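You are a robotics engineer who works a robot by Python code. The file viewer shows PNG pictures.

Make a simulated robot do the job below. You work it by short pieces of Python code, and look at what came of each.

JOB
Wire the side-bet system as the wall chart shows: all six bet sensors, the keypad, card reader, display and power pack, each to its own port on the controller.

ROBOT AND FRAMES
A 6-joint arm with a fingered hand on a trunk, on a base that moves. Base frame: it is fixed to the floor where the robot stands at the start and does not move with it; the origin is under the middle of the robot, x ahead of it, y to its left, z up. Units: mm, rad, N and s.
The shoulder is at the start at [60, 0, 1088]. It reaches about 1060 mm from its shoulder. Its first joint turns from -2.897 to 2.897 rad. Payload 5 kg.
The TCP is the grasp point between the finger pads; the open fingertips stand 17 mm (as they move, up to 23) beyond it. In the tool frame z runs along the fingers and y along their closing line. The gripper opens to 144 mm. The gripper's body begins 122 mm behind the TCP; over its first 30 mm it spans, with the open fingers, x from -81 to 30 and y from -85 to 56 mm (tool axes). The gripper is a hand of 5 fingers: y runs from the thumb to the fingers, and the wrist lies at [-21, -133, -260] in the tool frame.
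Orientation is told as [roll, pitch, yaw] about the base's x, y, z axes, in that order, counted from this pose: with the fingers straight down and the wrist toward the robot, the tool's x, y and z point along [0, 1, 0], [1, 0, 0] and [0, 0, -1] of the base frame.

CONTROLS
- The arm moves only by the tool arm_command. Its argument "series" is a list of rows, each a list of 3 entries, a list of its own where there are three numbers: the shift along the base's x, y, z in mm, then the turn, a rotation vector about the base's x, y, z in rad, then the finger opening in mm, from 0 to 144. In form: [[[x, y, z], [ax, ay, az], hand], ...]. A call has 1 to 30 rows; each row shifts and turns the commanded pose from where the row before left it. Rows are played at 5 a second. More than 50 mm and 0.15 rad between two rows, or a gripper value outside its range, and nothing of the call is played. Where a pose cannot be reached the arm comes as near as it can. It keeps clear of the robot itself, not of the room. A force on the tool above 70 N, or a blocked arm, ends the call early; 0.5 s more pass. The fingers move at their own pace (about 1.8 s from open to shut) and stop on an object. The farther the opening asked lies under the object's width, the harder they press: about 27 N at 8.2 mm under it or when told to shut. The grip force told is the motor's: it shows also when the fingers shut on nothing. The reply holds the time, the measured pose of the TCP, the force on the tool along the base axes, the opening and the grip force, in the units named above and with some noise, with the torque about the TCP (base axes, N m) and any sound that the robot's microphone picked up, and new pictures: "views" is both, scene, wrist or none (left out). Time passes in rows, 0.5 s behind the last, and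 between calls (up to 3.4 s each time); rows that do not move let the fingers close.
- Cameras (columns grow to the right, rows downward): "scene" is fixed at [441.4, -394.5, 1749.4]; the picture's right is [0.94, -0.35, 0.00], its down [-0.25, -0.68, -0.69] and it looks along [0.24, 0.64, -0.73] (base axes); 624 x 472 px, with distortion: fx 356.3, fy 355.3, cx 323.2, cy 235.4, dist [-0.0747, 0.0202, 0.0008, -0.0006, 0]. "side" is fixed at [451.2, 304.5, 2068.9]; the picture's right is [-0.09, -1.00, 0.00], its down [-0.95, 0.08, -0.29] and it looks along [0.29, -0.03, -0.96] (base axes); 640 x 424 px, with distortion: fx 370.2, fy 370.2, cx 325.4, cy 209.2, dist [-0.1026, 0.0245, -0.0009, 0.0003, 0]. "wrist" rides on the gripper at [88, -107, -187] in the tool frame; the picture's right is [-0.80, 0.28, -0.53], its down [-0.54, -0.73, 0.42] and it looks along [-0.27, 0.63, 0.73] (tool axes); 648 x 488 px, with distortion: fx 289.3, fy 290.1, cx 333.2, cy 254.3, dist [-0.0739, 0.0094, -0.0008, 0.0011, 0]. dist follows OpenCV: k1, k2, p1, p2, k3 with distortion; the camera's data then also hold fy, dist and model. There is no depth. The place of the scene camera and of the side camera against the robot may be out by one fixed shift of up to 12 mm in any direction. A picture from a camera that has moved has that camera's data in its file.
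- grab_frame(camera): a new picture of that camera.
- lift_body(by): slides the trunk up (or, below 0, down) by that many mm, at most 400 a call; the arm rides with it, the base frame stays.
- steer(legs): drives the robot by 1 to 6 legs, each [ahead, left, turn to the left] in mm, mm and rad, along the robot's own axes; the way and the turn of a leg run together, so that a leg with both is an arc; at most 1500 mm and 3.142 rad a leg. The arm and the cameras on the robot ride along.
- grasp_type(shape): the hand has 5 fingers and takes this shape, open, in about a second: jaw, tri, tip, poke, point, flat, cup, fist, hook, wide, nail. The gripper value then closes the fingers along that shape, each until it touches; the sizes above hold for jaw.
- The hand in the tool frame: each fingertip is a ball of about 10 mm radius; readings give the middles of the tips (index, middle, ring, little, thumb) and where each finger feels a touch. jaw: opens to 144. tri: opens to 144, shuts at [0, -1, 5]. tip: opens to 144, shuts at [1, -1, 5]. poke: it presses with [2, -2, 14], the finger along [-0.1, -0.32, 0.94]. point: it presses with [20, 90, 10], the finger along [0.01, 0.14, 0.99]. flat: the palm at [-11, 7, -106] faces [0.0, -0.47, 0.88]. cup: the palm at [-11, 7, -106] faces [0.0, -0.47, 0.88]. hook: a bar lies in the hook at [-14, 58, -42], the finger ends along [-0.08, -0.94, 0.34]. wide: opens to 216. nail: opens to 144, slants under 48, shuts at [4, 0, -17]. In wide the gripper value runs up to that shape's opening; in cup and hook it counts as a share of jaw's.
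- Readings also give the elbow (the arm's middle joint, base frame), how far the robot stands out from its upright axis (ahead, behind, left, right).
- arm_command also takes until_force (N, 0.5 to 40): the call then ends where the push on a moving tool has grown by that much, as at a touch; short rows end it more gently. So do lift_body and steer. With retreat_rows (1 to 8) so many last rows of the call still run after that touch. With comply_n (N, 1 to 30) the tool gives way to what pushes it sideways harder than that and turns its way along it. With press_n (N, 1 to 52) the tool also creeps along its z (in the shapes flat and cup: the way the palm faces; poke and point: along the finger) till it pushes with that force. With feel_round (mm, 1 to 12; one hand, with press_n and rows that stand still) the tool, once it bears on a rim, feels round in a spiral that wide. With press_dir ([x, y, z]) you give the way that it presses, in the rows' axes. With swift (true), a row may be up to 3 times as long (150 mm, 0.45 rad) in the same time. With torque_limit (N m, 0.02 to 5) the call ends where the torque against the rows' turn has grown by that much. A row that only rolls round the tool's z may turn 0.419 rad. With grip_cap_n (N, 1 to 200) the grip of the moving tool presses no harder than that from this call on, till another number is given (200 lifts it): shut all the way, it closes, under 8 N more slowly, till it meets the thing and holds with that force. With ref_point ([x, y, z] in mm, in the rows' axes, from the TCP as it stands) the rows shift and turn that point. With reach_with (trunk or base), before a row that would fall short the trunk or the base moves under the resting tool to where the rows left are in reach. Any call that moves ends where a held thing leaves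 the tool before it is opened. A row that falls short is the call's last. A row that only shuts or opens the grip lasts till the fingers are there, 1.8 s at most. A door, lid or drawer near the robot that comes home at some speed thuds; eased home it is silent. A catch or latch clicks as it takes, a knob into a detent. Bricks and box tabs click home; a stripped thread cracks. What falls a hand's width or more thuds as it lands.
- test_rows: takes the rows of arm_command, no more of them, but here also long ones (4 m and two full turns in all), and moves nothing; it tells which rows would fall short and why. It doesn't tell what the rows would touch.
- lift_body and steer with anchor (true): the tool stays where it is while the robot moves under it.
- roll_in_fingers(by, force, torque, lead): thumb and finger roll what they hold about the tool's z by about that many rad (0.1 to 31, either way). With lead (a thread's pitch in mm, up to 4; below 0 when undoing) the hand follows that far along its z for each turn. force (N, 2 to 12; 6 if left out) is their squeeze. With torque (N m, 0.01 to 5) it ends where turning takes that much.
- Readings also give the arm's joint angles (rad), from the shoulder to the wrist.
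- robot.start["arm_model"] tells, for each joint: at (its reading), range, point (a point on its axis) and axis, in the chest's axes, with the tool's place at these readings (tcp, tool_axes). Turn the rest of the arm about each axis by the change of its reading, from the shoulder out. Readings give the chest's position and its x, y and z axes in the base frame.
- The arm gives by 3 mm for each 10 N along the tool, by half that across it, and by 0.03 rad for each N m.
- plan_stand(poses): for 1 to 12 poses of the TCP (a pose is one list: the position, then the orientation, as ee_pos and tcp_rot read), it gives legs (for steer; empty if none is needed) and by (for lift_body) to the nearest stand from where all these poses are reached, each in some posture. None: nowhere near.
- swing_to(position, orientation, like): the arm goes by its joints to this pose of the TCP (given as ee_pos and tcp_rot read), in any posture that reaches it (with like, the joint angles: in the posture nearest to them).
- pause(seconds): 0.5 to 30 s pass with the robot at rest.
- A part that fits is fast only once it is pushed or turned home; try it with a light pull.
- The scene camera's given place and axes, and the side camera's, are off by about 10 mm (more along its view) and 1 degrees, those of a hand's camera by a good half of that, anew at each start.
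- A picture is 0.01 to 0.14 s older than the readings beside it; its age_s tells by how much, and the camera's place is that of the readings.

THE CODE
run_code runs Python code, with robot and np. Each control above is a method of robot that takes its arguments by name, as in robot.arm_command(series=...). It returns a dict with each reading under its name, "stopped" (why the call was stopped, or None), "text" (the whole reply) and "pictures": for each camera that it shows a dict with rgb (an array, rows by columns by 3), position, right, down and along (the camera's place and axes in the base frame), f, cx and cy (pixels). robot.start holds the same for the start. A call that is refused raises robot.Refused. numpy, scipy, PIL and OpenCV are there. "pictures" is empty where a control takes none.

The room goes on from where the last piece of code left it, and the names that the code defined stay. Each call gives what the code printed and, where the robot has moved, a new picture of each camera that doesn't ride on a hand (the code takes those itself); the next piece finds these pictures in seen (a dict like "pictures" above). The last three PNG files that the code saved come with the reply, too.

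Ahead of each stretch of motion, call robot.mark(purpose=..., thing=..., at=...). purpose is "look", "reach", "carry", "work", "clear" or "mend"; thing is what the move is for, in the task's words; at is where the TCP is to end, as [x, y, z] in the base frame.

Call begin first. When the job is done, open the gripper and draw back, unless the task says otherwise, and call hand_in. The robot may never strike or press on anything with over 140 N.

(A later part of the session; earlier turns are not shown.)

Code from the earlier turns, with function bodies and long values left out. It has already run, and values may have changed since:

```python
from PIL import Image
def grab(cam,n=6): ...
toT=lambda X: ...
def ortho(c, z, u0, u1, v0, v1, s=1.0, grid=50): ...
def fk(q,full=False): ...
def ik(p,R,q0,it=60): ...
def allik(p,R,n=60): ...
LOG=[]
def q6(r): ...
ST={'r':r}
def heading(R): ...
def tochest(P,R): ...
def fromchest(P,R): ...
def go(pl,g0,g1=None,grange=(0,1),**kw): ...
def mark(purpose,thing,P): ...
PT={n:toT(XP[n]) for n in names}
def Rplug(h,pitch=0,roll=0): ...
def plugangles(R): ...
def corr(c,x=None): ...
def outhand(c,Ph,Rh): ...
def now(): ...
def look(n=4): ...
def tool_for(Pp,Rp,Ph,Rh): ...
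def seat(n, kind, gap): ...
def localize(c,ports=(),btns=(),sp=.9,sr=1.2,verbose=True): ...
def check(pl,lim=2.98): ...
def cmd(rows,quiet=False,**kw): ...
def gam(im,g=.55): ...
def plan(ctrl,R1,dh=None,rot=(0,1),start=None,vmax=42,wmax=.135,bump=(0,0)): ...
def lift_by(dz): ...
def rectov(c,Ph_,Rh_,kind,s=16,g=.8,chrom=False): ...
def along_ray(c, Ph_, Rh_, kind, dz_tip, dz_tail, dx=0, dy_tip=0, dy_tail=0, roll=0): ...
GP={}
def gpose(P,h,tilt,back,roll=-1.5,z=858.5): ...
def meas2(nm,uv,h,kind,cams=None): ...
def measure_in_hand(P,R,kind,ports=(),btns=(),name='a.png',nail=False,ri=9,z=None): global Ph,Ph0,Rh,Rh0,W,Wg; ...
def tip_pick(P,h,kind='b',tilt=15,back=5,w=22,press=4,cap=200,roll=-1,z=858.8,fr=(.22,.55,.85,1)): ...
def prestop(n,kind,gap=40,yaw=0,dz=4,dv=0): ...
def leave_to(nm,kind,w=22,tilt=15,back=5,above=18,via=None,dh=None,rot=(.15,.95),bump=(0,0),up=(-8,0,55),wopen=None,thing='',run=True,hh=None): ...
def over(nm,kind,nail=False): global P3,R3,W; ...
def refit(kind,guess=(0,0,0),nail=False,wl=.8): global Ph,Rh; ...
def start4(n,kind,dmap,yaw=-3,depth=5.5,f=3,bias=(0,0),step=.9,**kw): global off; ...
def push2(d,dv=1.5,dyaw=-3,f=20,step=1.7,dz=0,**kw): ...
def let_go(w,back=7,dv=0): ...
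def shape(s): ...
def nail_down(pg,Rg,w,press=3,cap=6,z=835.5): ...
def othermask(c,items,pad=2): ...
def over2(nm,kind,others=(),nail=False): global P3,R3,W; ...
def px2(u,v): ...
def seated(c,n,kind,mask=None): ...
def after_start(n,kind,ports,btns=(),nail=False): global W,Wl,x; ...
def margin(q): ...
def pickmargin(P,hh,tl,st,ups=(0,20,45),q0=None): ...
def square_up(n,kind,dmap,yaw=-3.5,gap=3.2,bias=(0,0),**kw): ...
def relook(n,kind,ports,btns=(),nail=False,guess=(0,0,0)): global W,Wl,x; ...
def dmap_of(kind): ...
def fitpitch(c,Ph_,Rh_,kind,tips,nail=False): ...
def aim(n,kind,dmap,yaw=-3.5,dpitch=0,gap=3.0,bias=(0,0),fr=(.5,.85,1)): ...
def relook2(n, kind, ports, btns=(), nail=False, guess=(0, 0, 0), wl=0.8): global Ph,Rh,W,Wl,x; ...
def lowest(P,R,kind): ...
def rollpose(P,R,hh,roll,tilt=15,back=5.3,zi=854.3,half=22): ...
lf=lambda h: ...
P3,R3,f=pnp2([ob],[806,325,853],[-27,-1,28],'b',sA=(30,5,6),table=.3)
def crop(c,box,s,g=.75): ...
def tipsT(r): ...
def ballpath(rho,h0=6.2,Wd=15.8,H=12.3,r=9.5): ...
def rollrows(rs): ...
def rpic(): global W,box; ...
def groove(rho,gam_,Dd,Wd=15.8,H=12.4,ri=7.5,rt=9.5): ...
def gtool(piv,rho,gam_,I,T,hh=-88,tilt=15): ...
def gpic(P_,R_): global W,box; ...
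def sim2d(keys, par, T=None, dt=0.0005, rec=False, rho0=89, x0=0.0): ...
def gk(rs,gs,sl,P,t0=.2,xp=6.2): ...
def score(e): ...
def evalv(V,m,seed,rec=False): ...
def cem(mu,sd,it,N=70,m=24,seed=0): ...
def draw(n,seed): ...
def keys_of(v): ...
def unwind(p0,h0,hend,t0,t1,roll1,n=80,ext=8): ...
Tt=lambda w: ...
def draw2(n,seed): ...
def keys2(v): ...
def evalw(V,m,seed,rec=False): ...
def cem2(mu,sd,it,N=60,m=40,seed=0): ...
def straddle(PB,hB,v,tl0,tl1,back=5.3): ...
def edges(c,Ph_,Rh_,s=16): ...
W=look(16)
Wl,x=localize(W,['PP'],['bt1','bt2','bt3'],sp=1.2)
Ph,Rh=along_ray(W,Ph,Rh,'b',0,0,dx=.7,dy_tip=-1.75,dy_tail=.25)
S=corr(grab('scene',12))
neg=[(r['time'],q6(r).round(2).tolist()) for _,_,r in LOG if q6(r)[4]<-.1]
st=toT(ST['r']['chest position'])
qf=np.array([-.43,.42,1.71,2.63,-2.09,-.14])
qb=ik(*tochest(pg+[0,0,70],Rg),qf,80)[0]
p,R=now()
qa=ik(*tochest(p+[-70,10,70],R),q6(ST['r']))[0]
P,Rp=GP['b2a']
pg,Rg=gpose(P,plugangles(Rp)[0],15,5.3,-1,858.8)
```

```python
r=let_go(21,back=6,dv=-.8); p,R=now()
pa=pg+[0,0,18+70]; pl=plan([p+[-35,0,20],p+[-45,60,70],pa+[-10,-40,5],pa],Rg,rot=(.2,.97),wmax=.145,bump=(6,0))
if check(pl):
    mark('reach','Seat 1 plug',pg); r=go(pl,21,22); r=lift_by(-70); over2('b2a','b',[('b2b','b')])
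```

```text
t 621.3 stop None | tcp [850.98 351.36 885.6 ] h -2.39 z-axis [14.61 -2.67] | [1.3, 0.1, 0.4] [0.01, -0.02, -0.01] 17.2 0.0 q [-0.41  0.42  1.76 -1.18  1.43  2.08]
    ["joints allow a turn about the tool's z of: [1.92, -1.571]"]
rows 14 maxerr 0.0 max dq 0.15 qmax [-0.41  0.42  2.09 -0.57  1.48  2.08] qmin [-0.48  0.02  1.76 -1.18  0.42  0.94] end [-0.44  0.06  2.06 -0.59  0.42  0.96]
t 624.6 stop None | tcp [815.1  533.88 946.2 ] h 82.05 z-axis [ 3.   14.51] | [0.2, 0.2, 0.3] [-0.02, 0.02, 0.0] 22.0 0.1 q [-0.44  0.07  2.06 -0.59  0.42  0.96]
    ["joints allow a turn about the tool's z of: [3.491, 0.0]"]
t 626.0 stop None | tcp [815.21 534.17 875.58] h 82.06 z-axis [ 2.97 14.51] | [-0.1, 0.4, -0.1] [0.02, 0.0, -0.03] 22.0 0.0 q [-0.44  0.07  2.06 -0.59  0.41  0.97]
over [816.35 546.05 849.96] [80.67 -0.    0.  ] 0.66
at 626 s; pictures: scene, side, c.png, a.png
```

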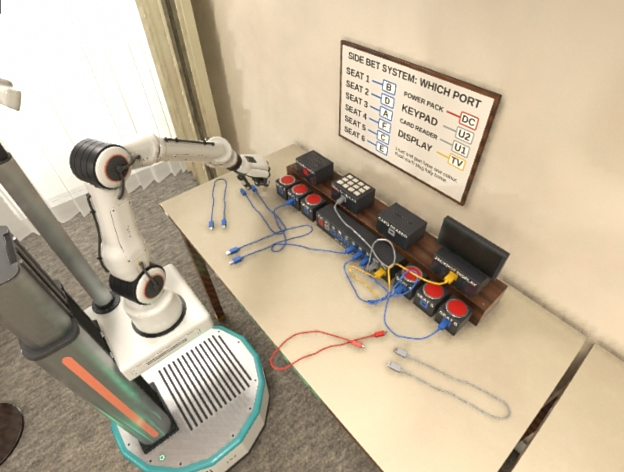

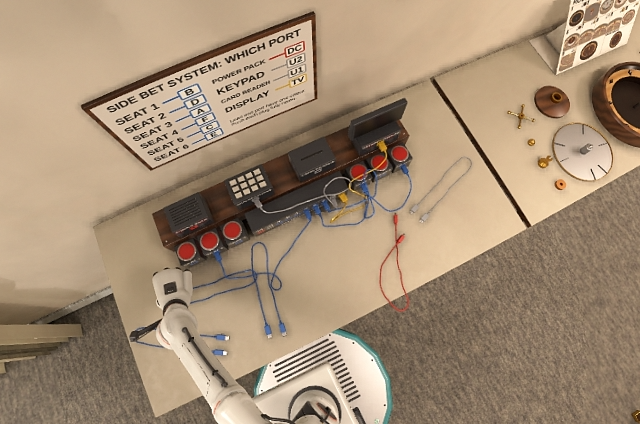

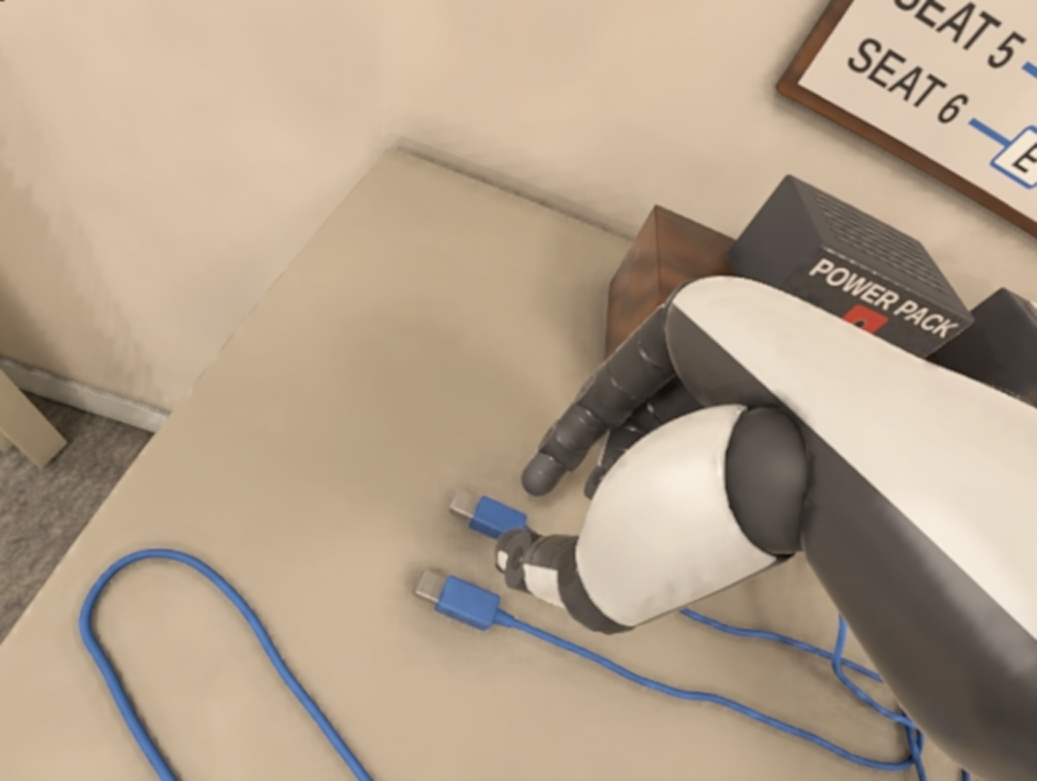

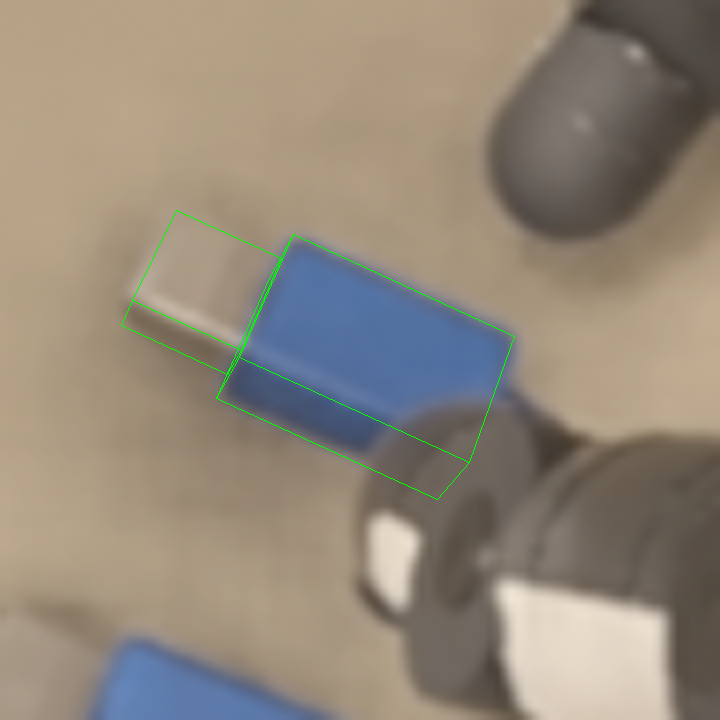

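```python
r=tip_pick(P3,plugangles(R3)[0],back=5.3); print(r.get('touch'))
measure_in_hand(P3,R3,'b'); print(edges(W,Ph,Rh))
Image.fromarray(gam(ortho(W,847,620,900,200,600,3,grid=20),.8)).save('c.png')
```

```text
t 627.1 stop None | tcp [816.45 538.67 859.24] h 80.72 z-axis [ 3.37 14.48] | [0.7, 0.2, -0.3] [-0.02, 0.0, 0.01] 22.0 0.1 q [-0.46  0.1   2.08 -0.7   0.39  1.12]
    ["joints allow a turn about the tool's z of: [3.491, 0.0]"]
t 629.2 stop None | tcp [816.27 538.69 857.33] h 80.72 z-axis [ 3.36 14.49] | [-0.1, -1.0, 3.2] [-0.05, 0.05, 0.06] 12.1 27.7 q [-0.46  0.1   2.08 -0.7   0.38  1.13]
    ['mean force: [-0.75, -0.19, 2.45]', 'touch: [[0.8, 8.3, 5.8], -, -, -, [-1.1, -10.1, 5.8]]', "joints allow a turn about the tool's z of: [3.491, 0.0]"]
[1.2, 14.0, 5.1] [-0.3, -15.8, 4.6] [-0.5 -0.9  3.2] true [815.87 538.65 858.04] read [816.1  538.77 858.  ]
[[0.8, 8.3, 5.8], None, None, None, [-1.1, -10.1, 5.8]]
plug [816.41 546.07 849.96] [83.74 -0.    0.  ] 0.87 Ph [ 5.07 -0.83  9.71] yaw in hand 3.0
{'front': [np.float64(263.0), np.float64(261.0), np.float64(264.0), np.float64(270.0), np.float64(274.0), np.float64(275.0), np.float64(276.0), np.float64(279.0)], 'left': [np.float64(197.0), np.float64(196.0), np.float64(196.0)], 'right': [np.float64(528.0), np.float64(527.0), np.float64(526.0), np.float64(525.0)]}
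at 629 s; pictures: scene, side, a.png, c.png
```

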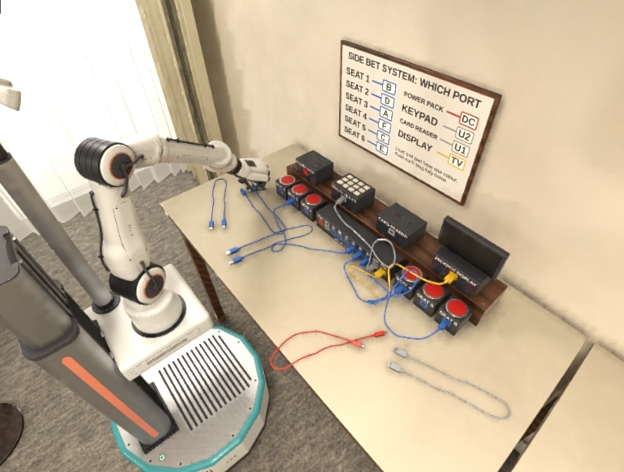

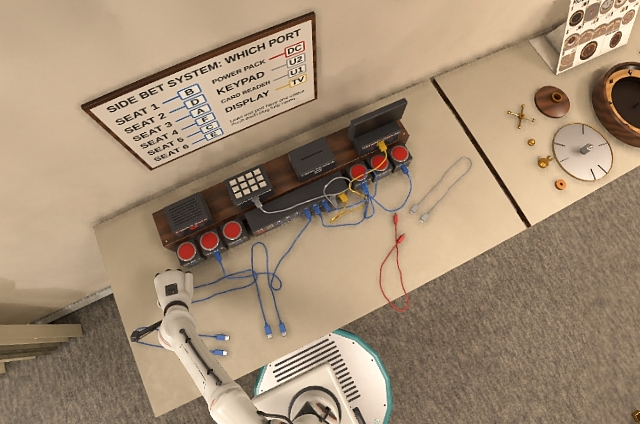

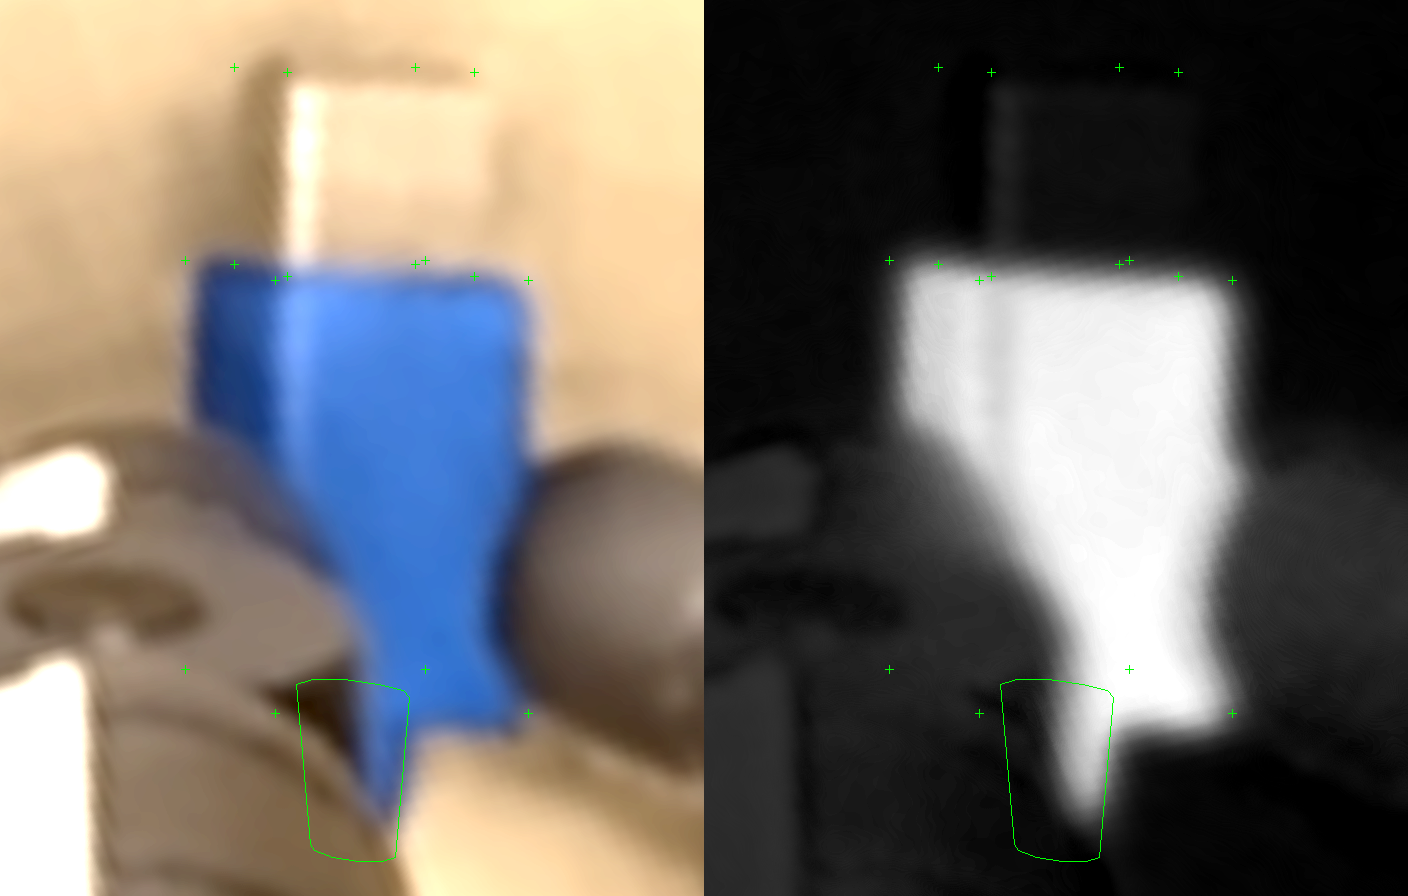

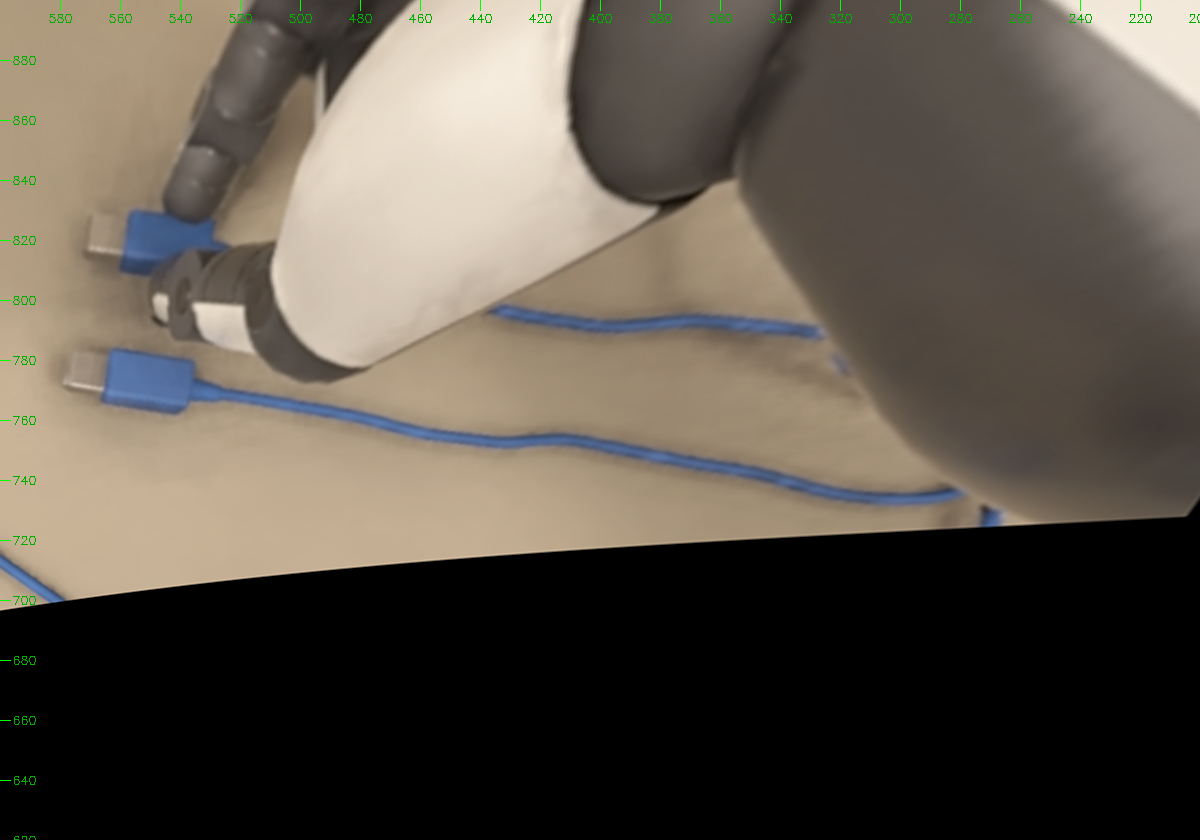

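```python
def port_look(n,ports,btns,guess=(0,0,0),fit=True):
    global W,Wl,x,Ph,Rh
    if fit: relook2(n,'b',ports,btns,guess=guess)
    else:
        W=look(16); Wl,x=localize(W,ports,btns,sp=1.2); P_,R_=outhand(Wl,Ph,Rh); print('tip-port',(P_+R_@[25.65,0,0]-PT[n]).round(2),plugangles(R_).round(1),dmap_of('b').round(2))
        Image.fromarray(np.hstack([rectov(W,Ph,Rh,'b'),rectov(W,Ph,Rh,'b',chrom=True)])).save('a.png')
    print({k:[int(x) for x in v] for k,v in edges(W,Ph,Rh).items()},ST['r']['grip_force'],ST['r'].get('touch'))
pt,Rt=prestop('S1','b',gap=11,yaw=-2,dz=.5,dv=1); p,R=now()
pl=plan([p+[-5,0,30],np.array([780,490,895.]),pt+[-55,5,6],pt+[-25,0,1],pt],Rt,rot=(.1,.8),wmax=.13,bump=(6,0))
if check(pl):
    mark('carry','Seat 1 plug',pt); r=go(pl,0); port_look('S1',['PP'],['bt1','bt2','bt3'])
```

```text
rows 15 maxerr 0.0 max dq 0.12 qmax [-0.45  0.4   2.08 -0.66  1.72  2.  ] qmin [-0.6   0.03  1.61 -1.2   0.38  1.06] end [-0.55  0.4   1.61 -1.2   1.72  1.97]
t 632.7 stop None | tcp [828.27 430.5  886.3 ] h -5.09 z-axis [14.62 -2.35] | [-0.2, 1.2, 0.2] [0.01, -0.01, 0.02] 12.0 13.5 q [-0.55  0.4   1.61 -1.2   1.73  1.97]
    ['touch: [[0.8, 7.8, 4.5], -, -, -, [0.1, -8.0, 4.4]]', "joints allow a turn about the tool's z of: [1.745, -1.745]"]
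loc [-0.29 -1.27  0.32  0.14 -0.01 -0.81] {'PP': [-0.0, 0.5], 'bt1': [-0.1, -0.0], 'bt2': [-0.1, -0.1], 'bt3': [0.4, 0.2]}
refit [-0.05 -0.39 -0.  ] [-0.1 -0.   0. ] 1.34
Ph [ 5.04 -0.43  9.71] tip-port [-11.48  -0.73  -0.4 ] [-2.4 -0.1 -0.2] hand -5.1 [1.3, 15.3, 5.7] [0.6, -15.9, 2.9] dmap [-0.29 -1.3   0.32]
{'front': [266, 265, 266, 278, 282, 282, 283, 287], 'left': [191, 190, 191], 'right': [514, 511, 510, 507]} 13.5 [[0.8, 7.8, 4.5], None, None, None, [0.1, -8.0, 4.4]]
at 633 s; pictures: scene, side, a.png
```

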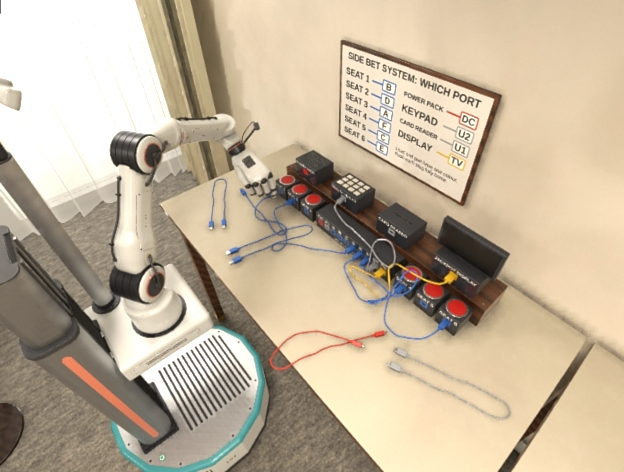

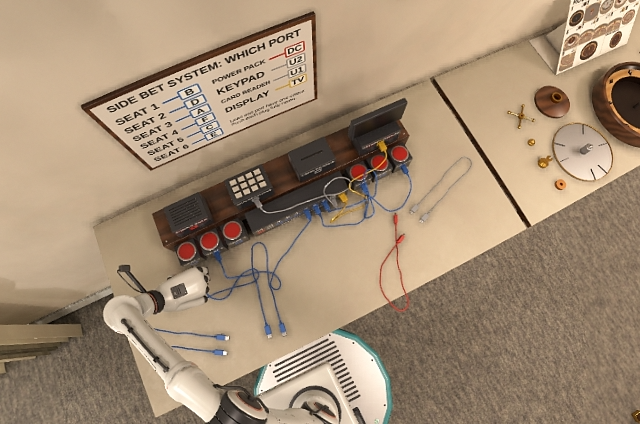

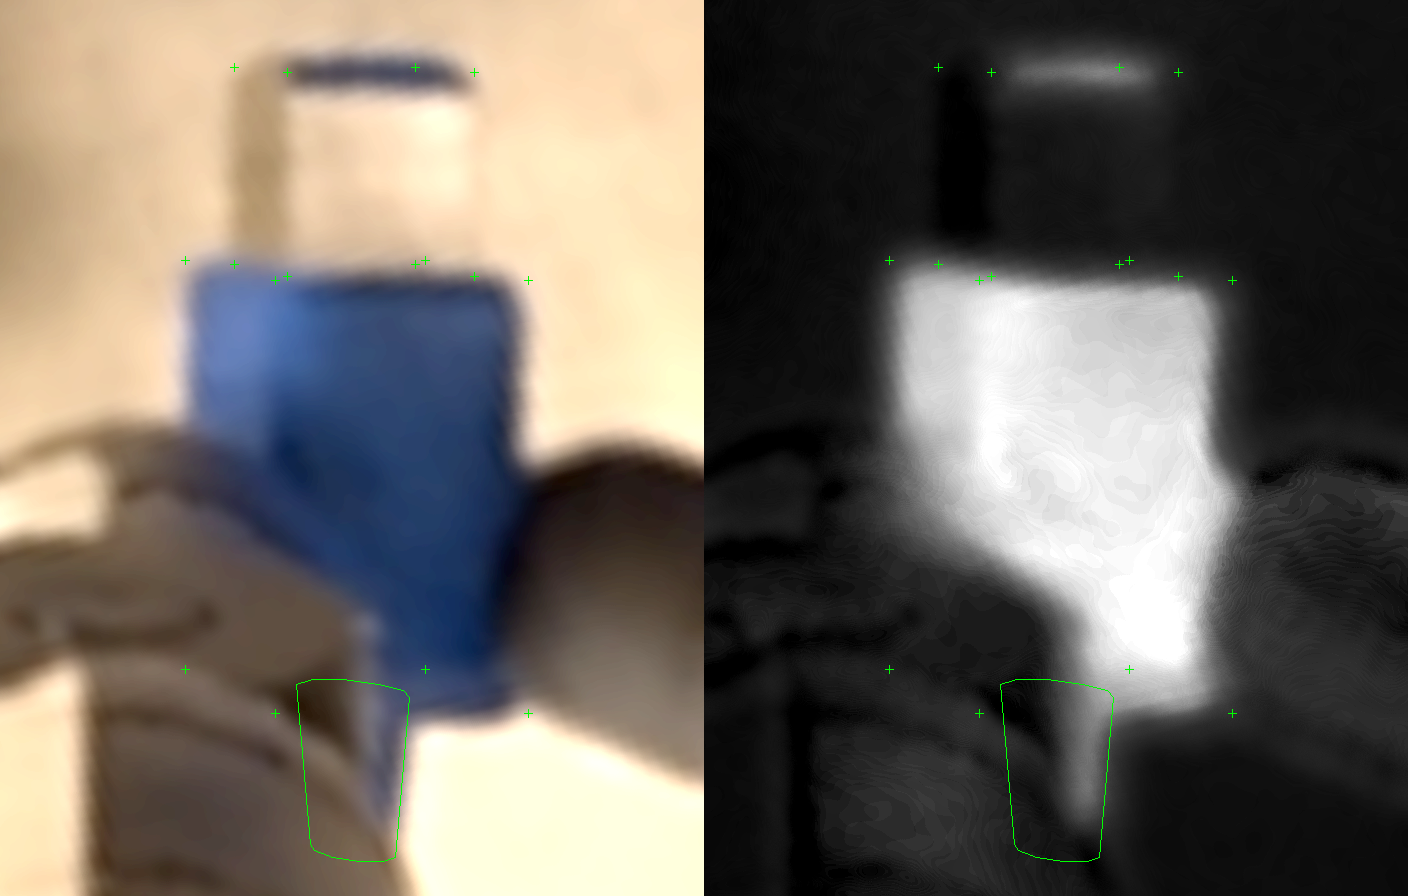

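```python
dmap=dmap_of('b'); mark('work','Seat 1 plug',tool_for(seat('S1','b',-12.5),Rplug(0),Ph,Rh)[0])
r=start4('S1','b',dmap,yaw=-3,depth=6,bias=(-.6,-.6),grip_cap_n=14); print(r.get('touch'))
after_start('S1','b',['PP'],['bt1','bt2','bt3'])
```

```text
tip-port [-11.5  -0.7  -0.4] yaw -2.3 first step [ 8.48  0.21 -0.2 ]
t 634.8 stop stopped in row 8: the force on the tool changed by as much as was asked; the commanded pose now lies on the row's line, as far along as the tool got | tcp [839.3  431.03 885.98] h -5.72 z-axis [14.58 -2.56] | [-2.2, -1.3, 0.1] [-0.03, 0.03, -0.04] 11.5 9.3 q [-0.54  0.43  1.57 -1.21  1.74  1.96]
    ['touch: [[1.6, 7.8, 6.4], -, -, -, [0.3, -7.5, 4.3]]', "joints allow a turn about the tool's z of: [1.745, -1.745]", "stopped in row 8: the force on the tool changed by as much as was asked; the commanded pose now lies on the row's line, as far along as the tool got"]
   rows 12 force [-2.5 -0.4  0.1] tip-port [-0.8 -0.7 -0.3] [1.7, 14.9, 5.8] [1.0, -17.1, 3.9]
[[1.6, 7.8, 6.4], None, None, None, [0.3, -7.5, 4.3]]
loc [-0.08 -0.63  0.63 -0.09  0.02 -0.31] {'PP': [-0.3, 0.9], 'bt1': [-0.0, 0.0], 'bt2': [-0.1, -0.2], 'bt3': [0.2, 0.1]}
at 635 s; pictures: scene, side, c.png
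```

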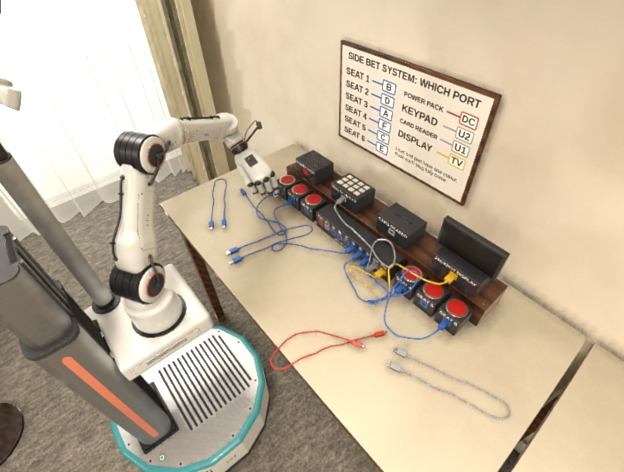

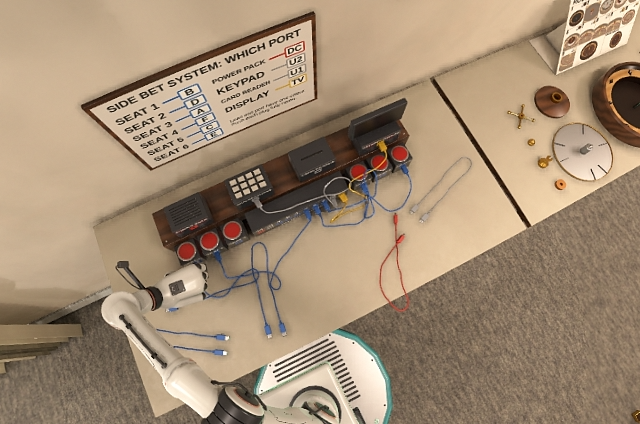

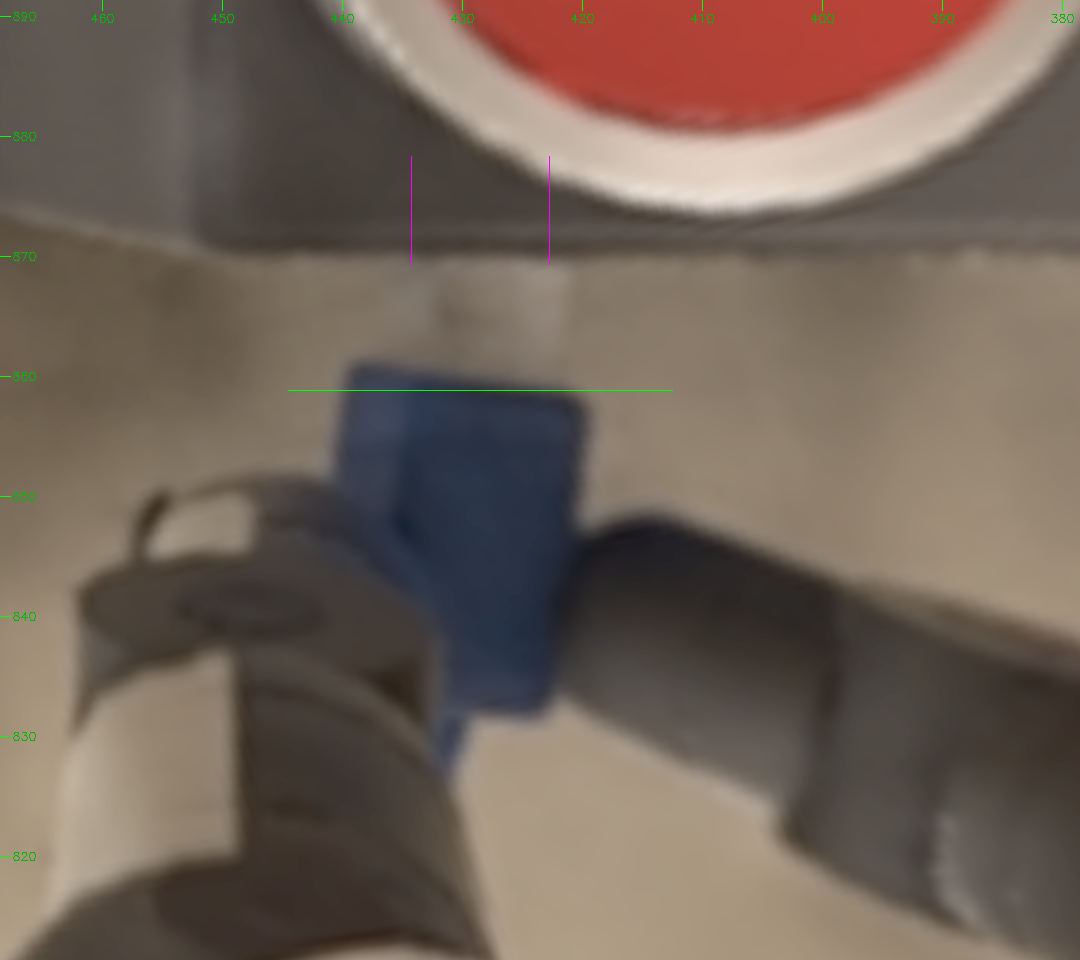

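```python
Ph1,Rh1=Ph.copy(),Rh.copy(); Ph,Rh=along_ray(W,Ph,Rh,'b',0,0,dx=0,dy_tip=-2.1,dy_tail=.9)
P_,R_=outhand(Wl,Ph,Rh); print('tip-port',(P_+R_@[25.65,0,0]-PT['S1']).round(2),plugangles(R_).round(1),dmap_of('b').round(2)); print({k:[int(x) for x in v] for k,v in edges(W,Ph,Rh).items()})
Image.fromarray(np.hstack([rectov(W,Ph,Rh,'b'),rectov(W,Ph,Rh,'b',chrom=True)])).save('a.png')
```

```text
tip-port [-0.76 -2.08  0.  ] [-6.9 -0.1 -0.3] [-0.08 -0.64  0.63]
{'front': [269, 269, 270, 272, 275, 278, 277, 282], 'left': [196, 193, 192], 'right': [514, 513, 513, 512]}
at 635 s; pictures: a.png
```

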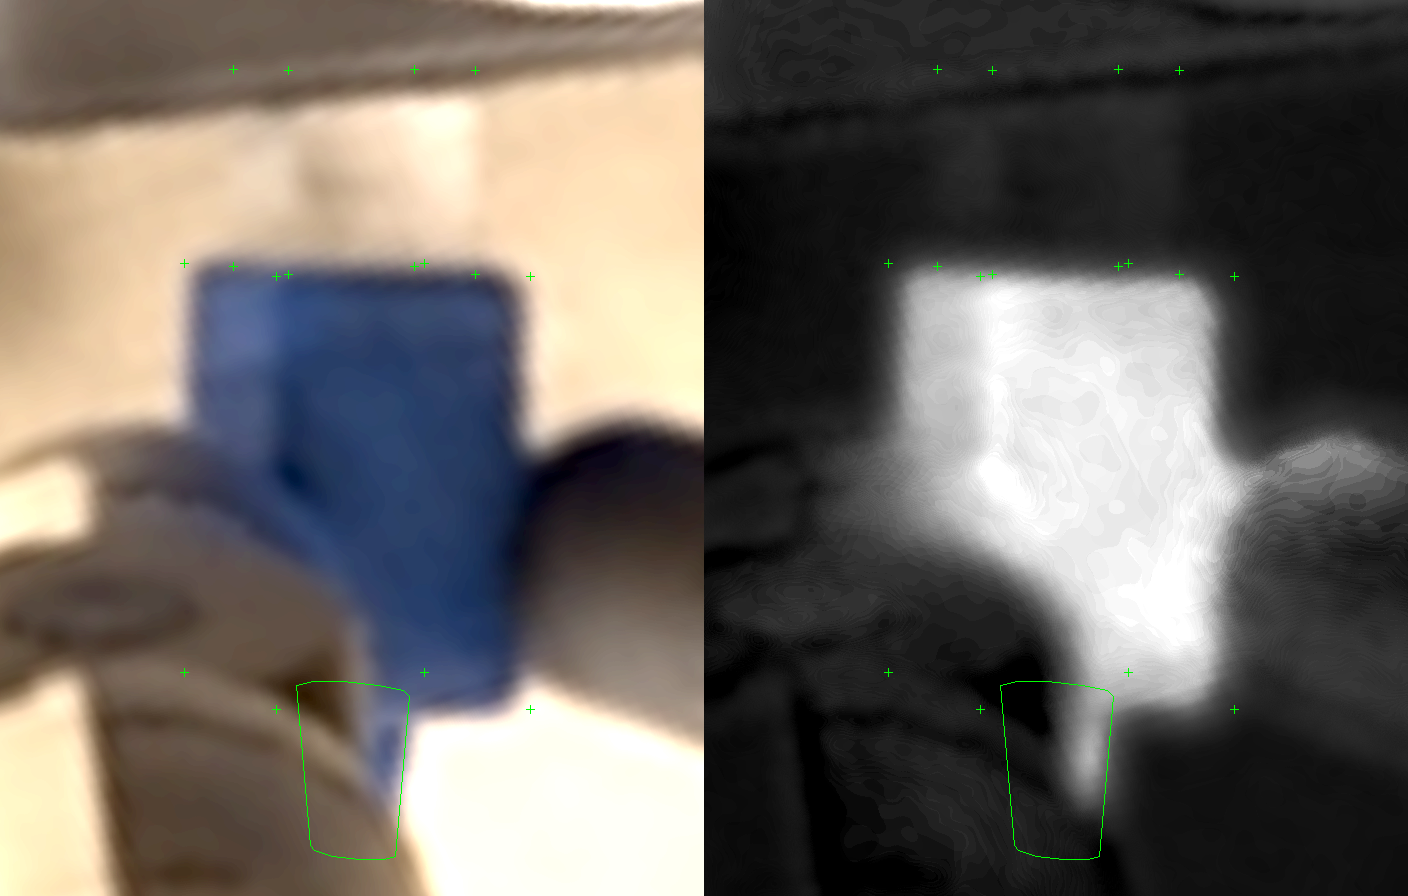

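```python
dmap=(dmap+dmap_of('b'))/2; mark('mend','Seat 1 plug',now()[0]+[-2,0,0])
r=cmd(aim('S1','b',dmap,yaw=-3,gap=2.6,bias=(-.2,-.4),fr=(.6,1)))
port_look('S1',['PP'],['bt1','bt2','bt3'],fit=False)
```

```text
move tip [-1.73  2.28 -0.25] turn [0.  0.  3.9]
t 635.5 stop None | tcp [837.48 431.16 885.31] h -1.90 z-axis [14.75 -1.58] | [0.5, 0.6, 0.3] [-0.02, -0.03, -0.01] 10.2 6.2 q [-0.55  0.39  1.62 -1.2   1.67  1.96]
    ['touch: [[0.7, 8.0, 5.6], -, -, -, [-0.1, -8.6, 5.3]]', "joints allow a turn about the tool's z of: [1.92, -1.745]"]
loc [-0.17 -1.42  1.31  0.03 -0.06 -0.43] {'PP': [0.0, 0.2], 'bt1': [-0.0, 0.0], 'bt2': [-0.1, -0.3], 'bt3': [0.2, 0.1]}
tip-port [-2.01 -0.47 -0.44] [-3.2  0.  -0.1] [-0.17 -1.44  1.32]
{'front': [269, 271, 273, 277, 276, 276, 277, 286], 'left': [179, 178, 180], 'right': [504, 503, 501, 500]} 6.2 [[0.7, 8.0, 5.6], None, None, None, [-0.1, -8.6, 5.3]]
at 636 s; pictures: scene, side, a.png
```

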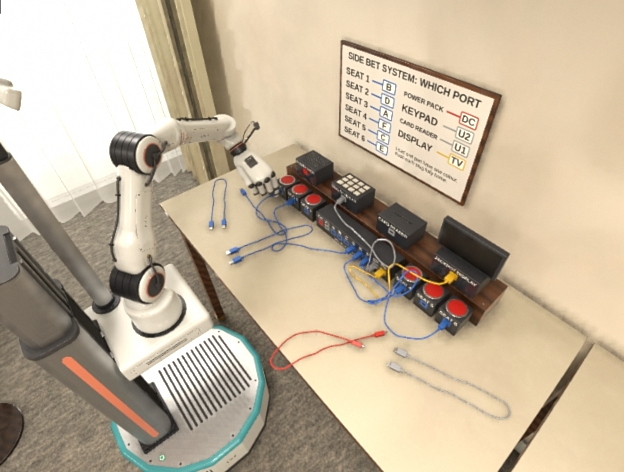

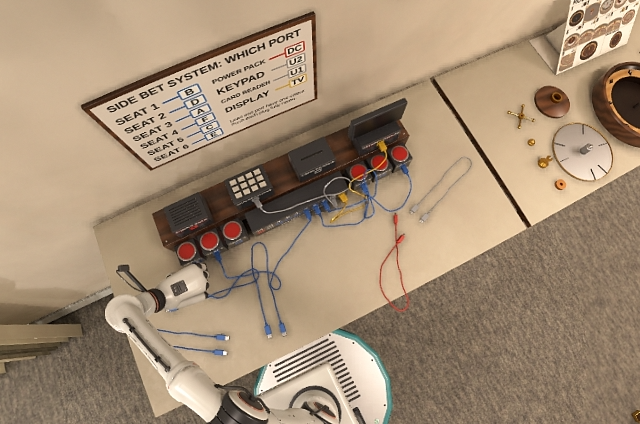

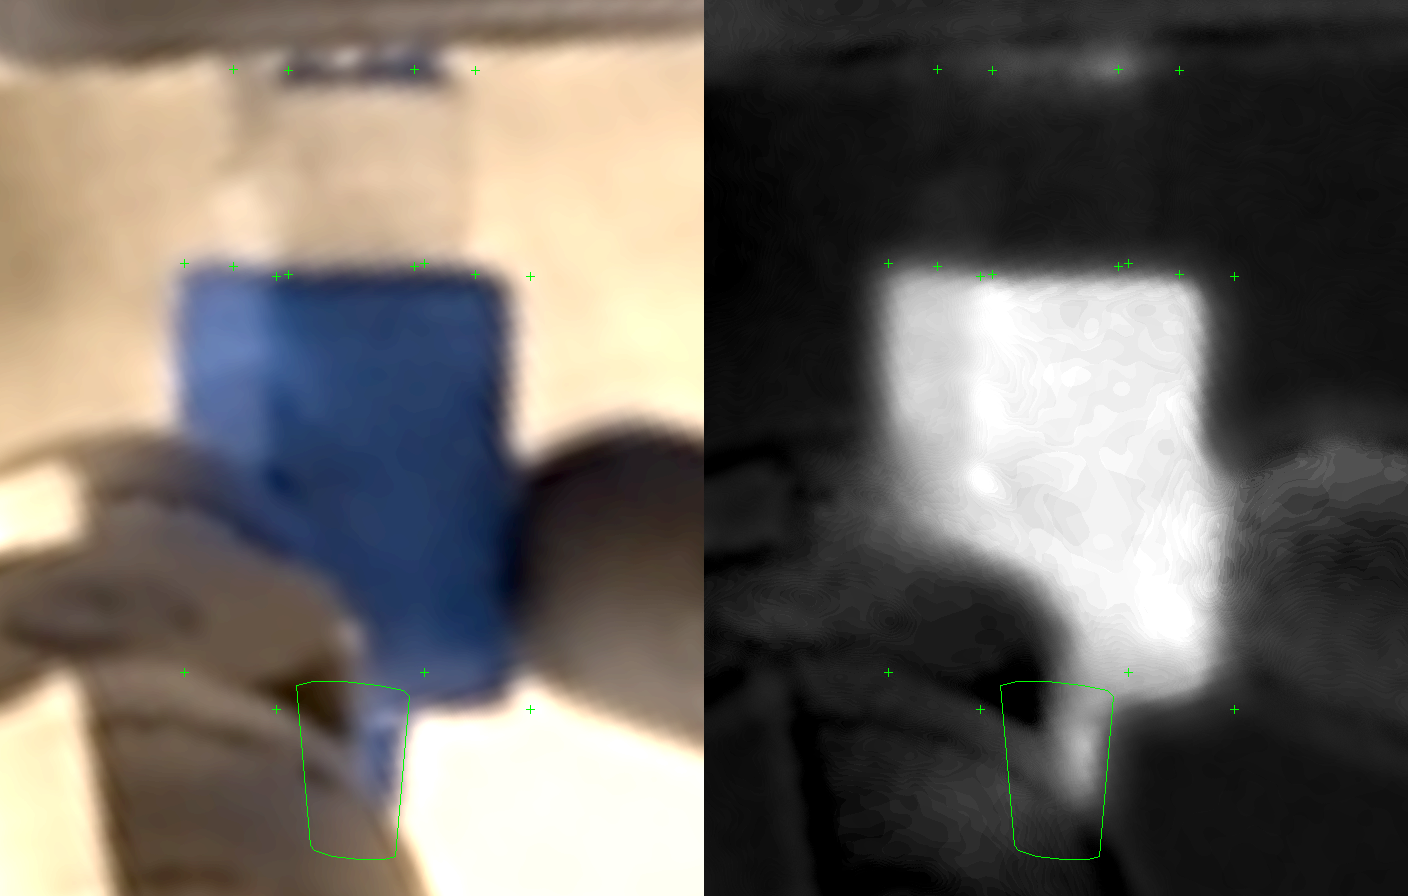

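```python
Ph,Rh=along_ray(W,Ph,Rh,'b',0,0,dy_tip=.8,dy_tail=.6); dmap=dmap_of('b')*.7+dmap*.3
mark('work','Seat 1 plug',tool_for(seat('S1','b',-12.5),Rplug(0),Ph,Rh)[0])
r=start4('S1','b',dmap,yaw=-2.8,depth=6,bias=(0,-.5)); print(r.get('touch'))
after_start('S1','b',['PP'],['bt1','bt2','bt3'])
```

```text
tip-port [-2.   0.5 -0.7] yaw -2.9 first step [ 0.   -0.43  0.19]
t 638.1 stop stopped in row 10: the force on the tool changed by as much as was asked; the commanded pose now lies on the row's line, as far along as the tool got | tcp [843.18 430.8  885.52] h -1.87 z-axis [14.76 -1.59] | [-1.5, -1.9, -0.7] [-0.01, 0.0, -0.02] 11.6 12.3 q [-0.54  0.4   1.6  -1.2   1.68  1.95]
    ['touch: [[1.1, 9.0, 6.2], -, -, -, [0.1, -7.2, 4.1]]', "joints allow a turn about the tool's z of: [1.92, -1.745]", "stopped in row 10: the force on the tool changed by as much as was asked; the commanded pose now lies on the row's line, as far along as the tool got"]
   rows 11 force [-2.1 -1.2 -0.7] tip-port [ 3.4  0.1 -0.1] [1.3, 13.7, 4.5] [-0.6, -14.6, 3.6]
[[1.1, 9.0, 6.2], None, None, None, [0.1, -7.2, 4.1]]
loc [-0.32 -1.57  0.36  0.17 -0.   -0.99] {'PP': [-0.1, 0.4], 'bt1': [-0.1, -0.1], 'bt2': [-0.0, -0.1], 'bt3': [0.3, 0.2]}
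at 638 s; pictures: scene, side, c.png
```

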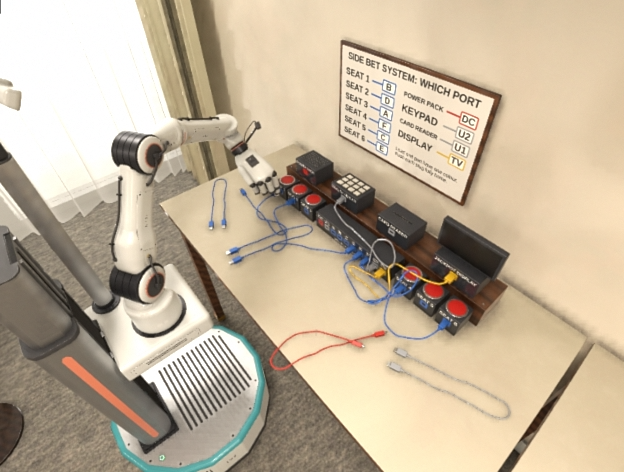

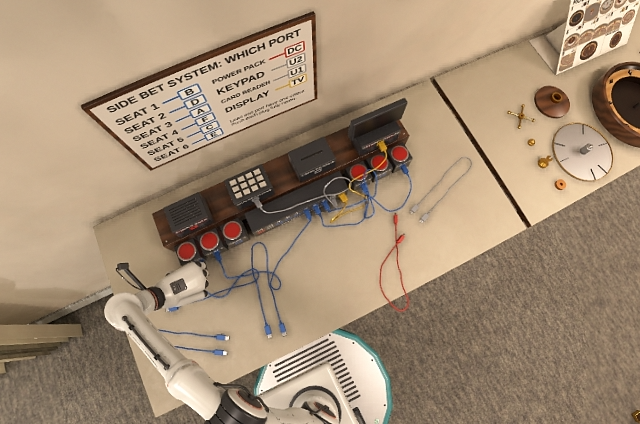

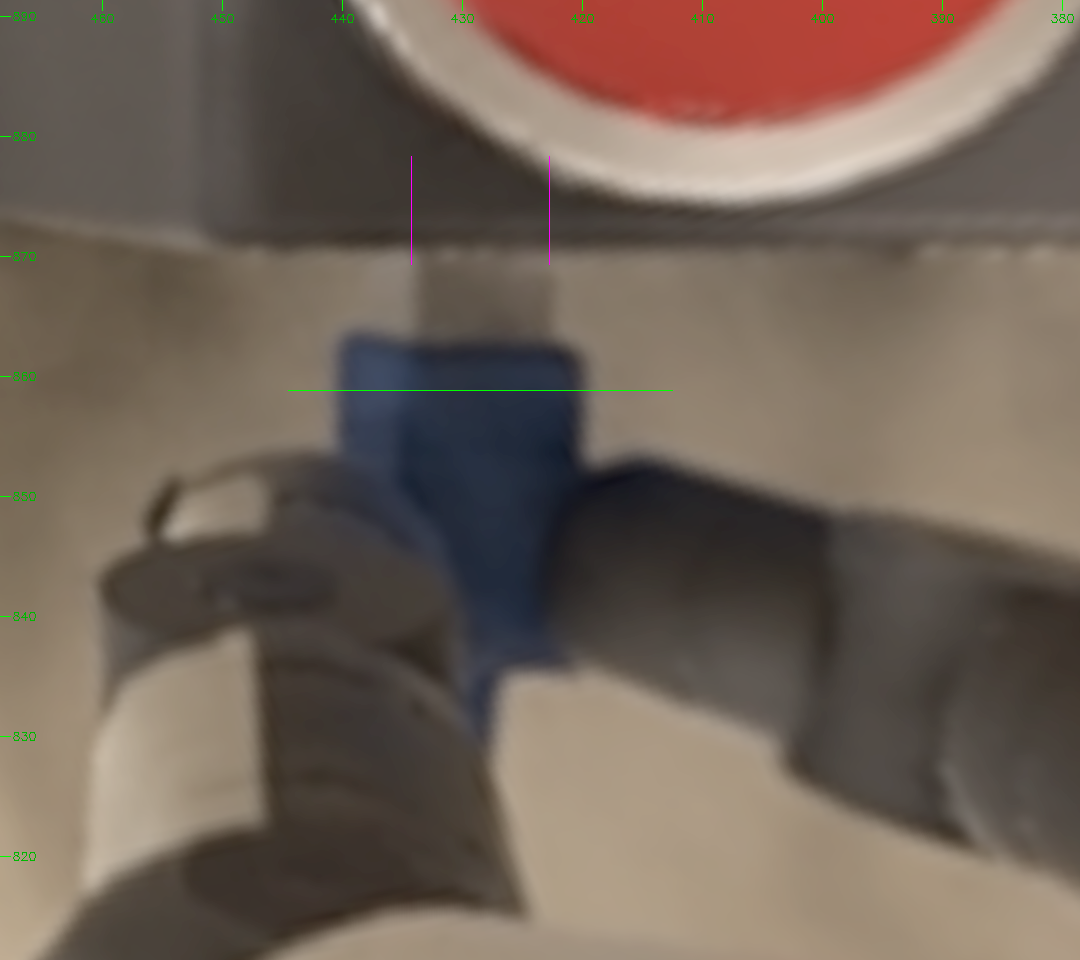

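```python
r=push2(15.5,dv=.3,dyaw=-1.0,dz=-.4,grip_cap_n=23); print(r.get('touch'))
after_start('S1','b',['PP'],['bt1','bt2','bt3'])
S=corr(grab('scene',12)); D=corr(grab('side',12))
Image.fromarray(np.hstack([gam(ortho(D,847,500,900,150,640,1.6,grid=50),.9),gam(ortho(S,847,500,900,150,640,1.6,grid=50),1.3)])).save('b.png')
```

```text
t 640.3 stop None | tcp [857.44 431.04 885.17] h -2.88 z-axis [14.71 -1.85] | [-11.9, -5.7, 2.4] [-0.05, 0.06, -0.11] 9.6 22.6 q [-0.53  0.44  1.55 -1.2   1.7   1.92]
    ['touch: [[3.3, 11.0, 6.7], -, -, -, [-0.4, -5.5, 4.5]]', "joints allow a turn about the tool's z of: [1.92, -1.745]", 'heard: snap']
   force [-13.2  -1.1   2.4] [3.2, 13.3, 5.8] [-0.9, -13.8, 3.1] SNAP
[[3.3, 11.0, 6.7], None, None, None, [-0.4, -5.5, 4.5]]
loc [-1.7  -1.25 -0.16  0.11  0.08 -0.15] {'PP': [-0.9, 1.6], 'bt1': [-0.0, -0.0], 'bt2': [0.1, -0.1], 'bt3': [-0.0, 0.1]}
at 640 s; pictures: scene, side, c.png, b.png
```

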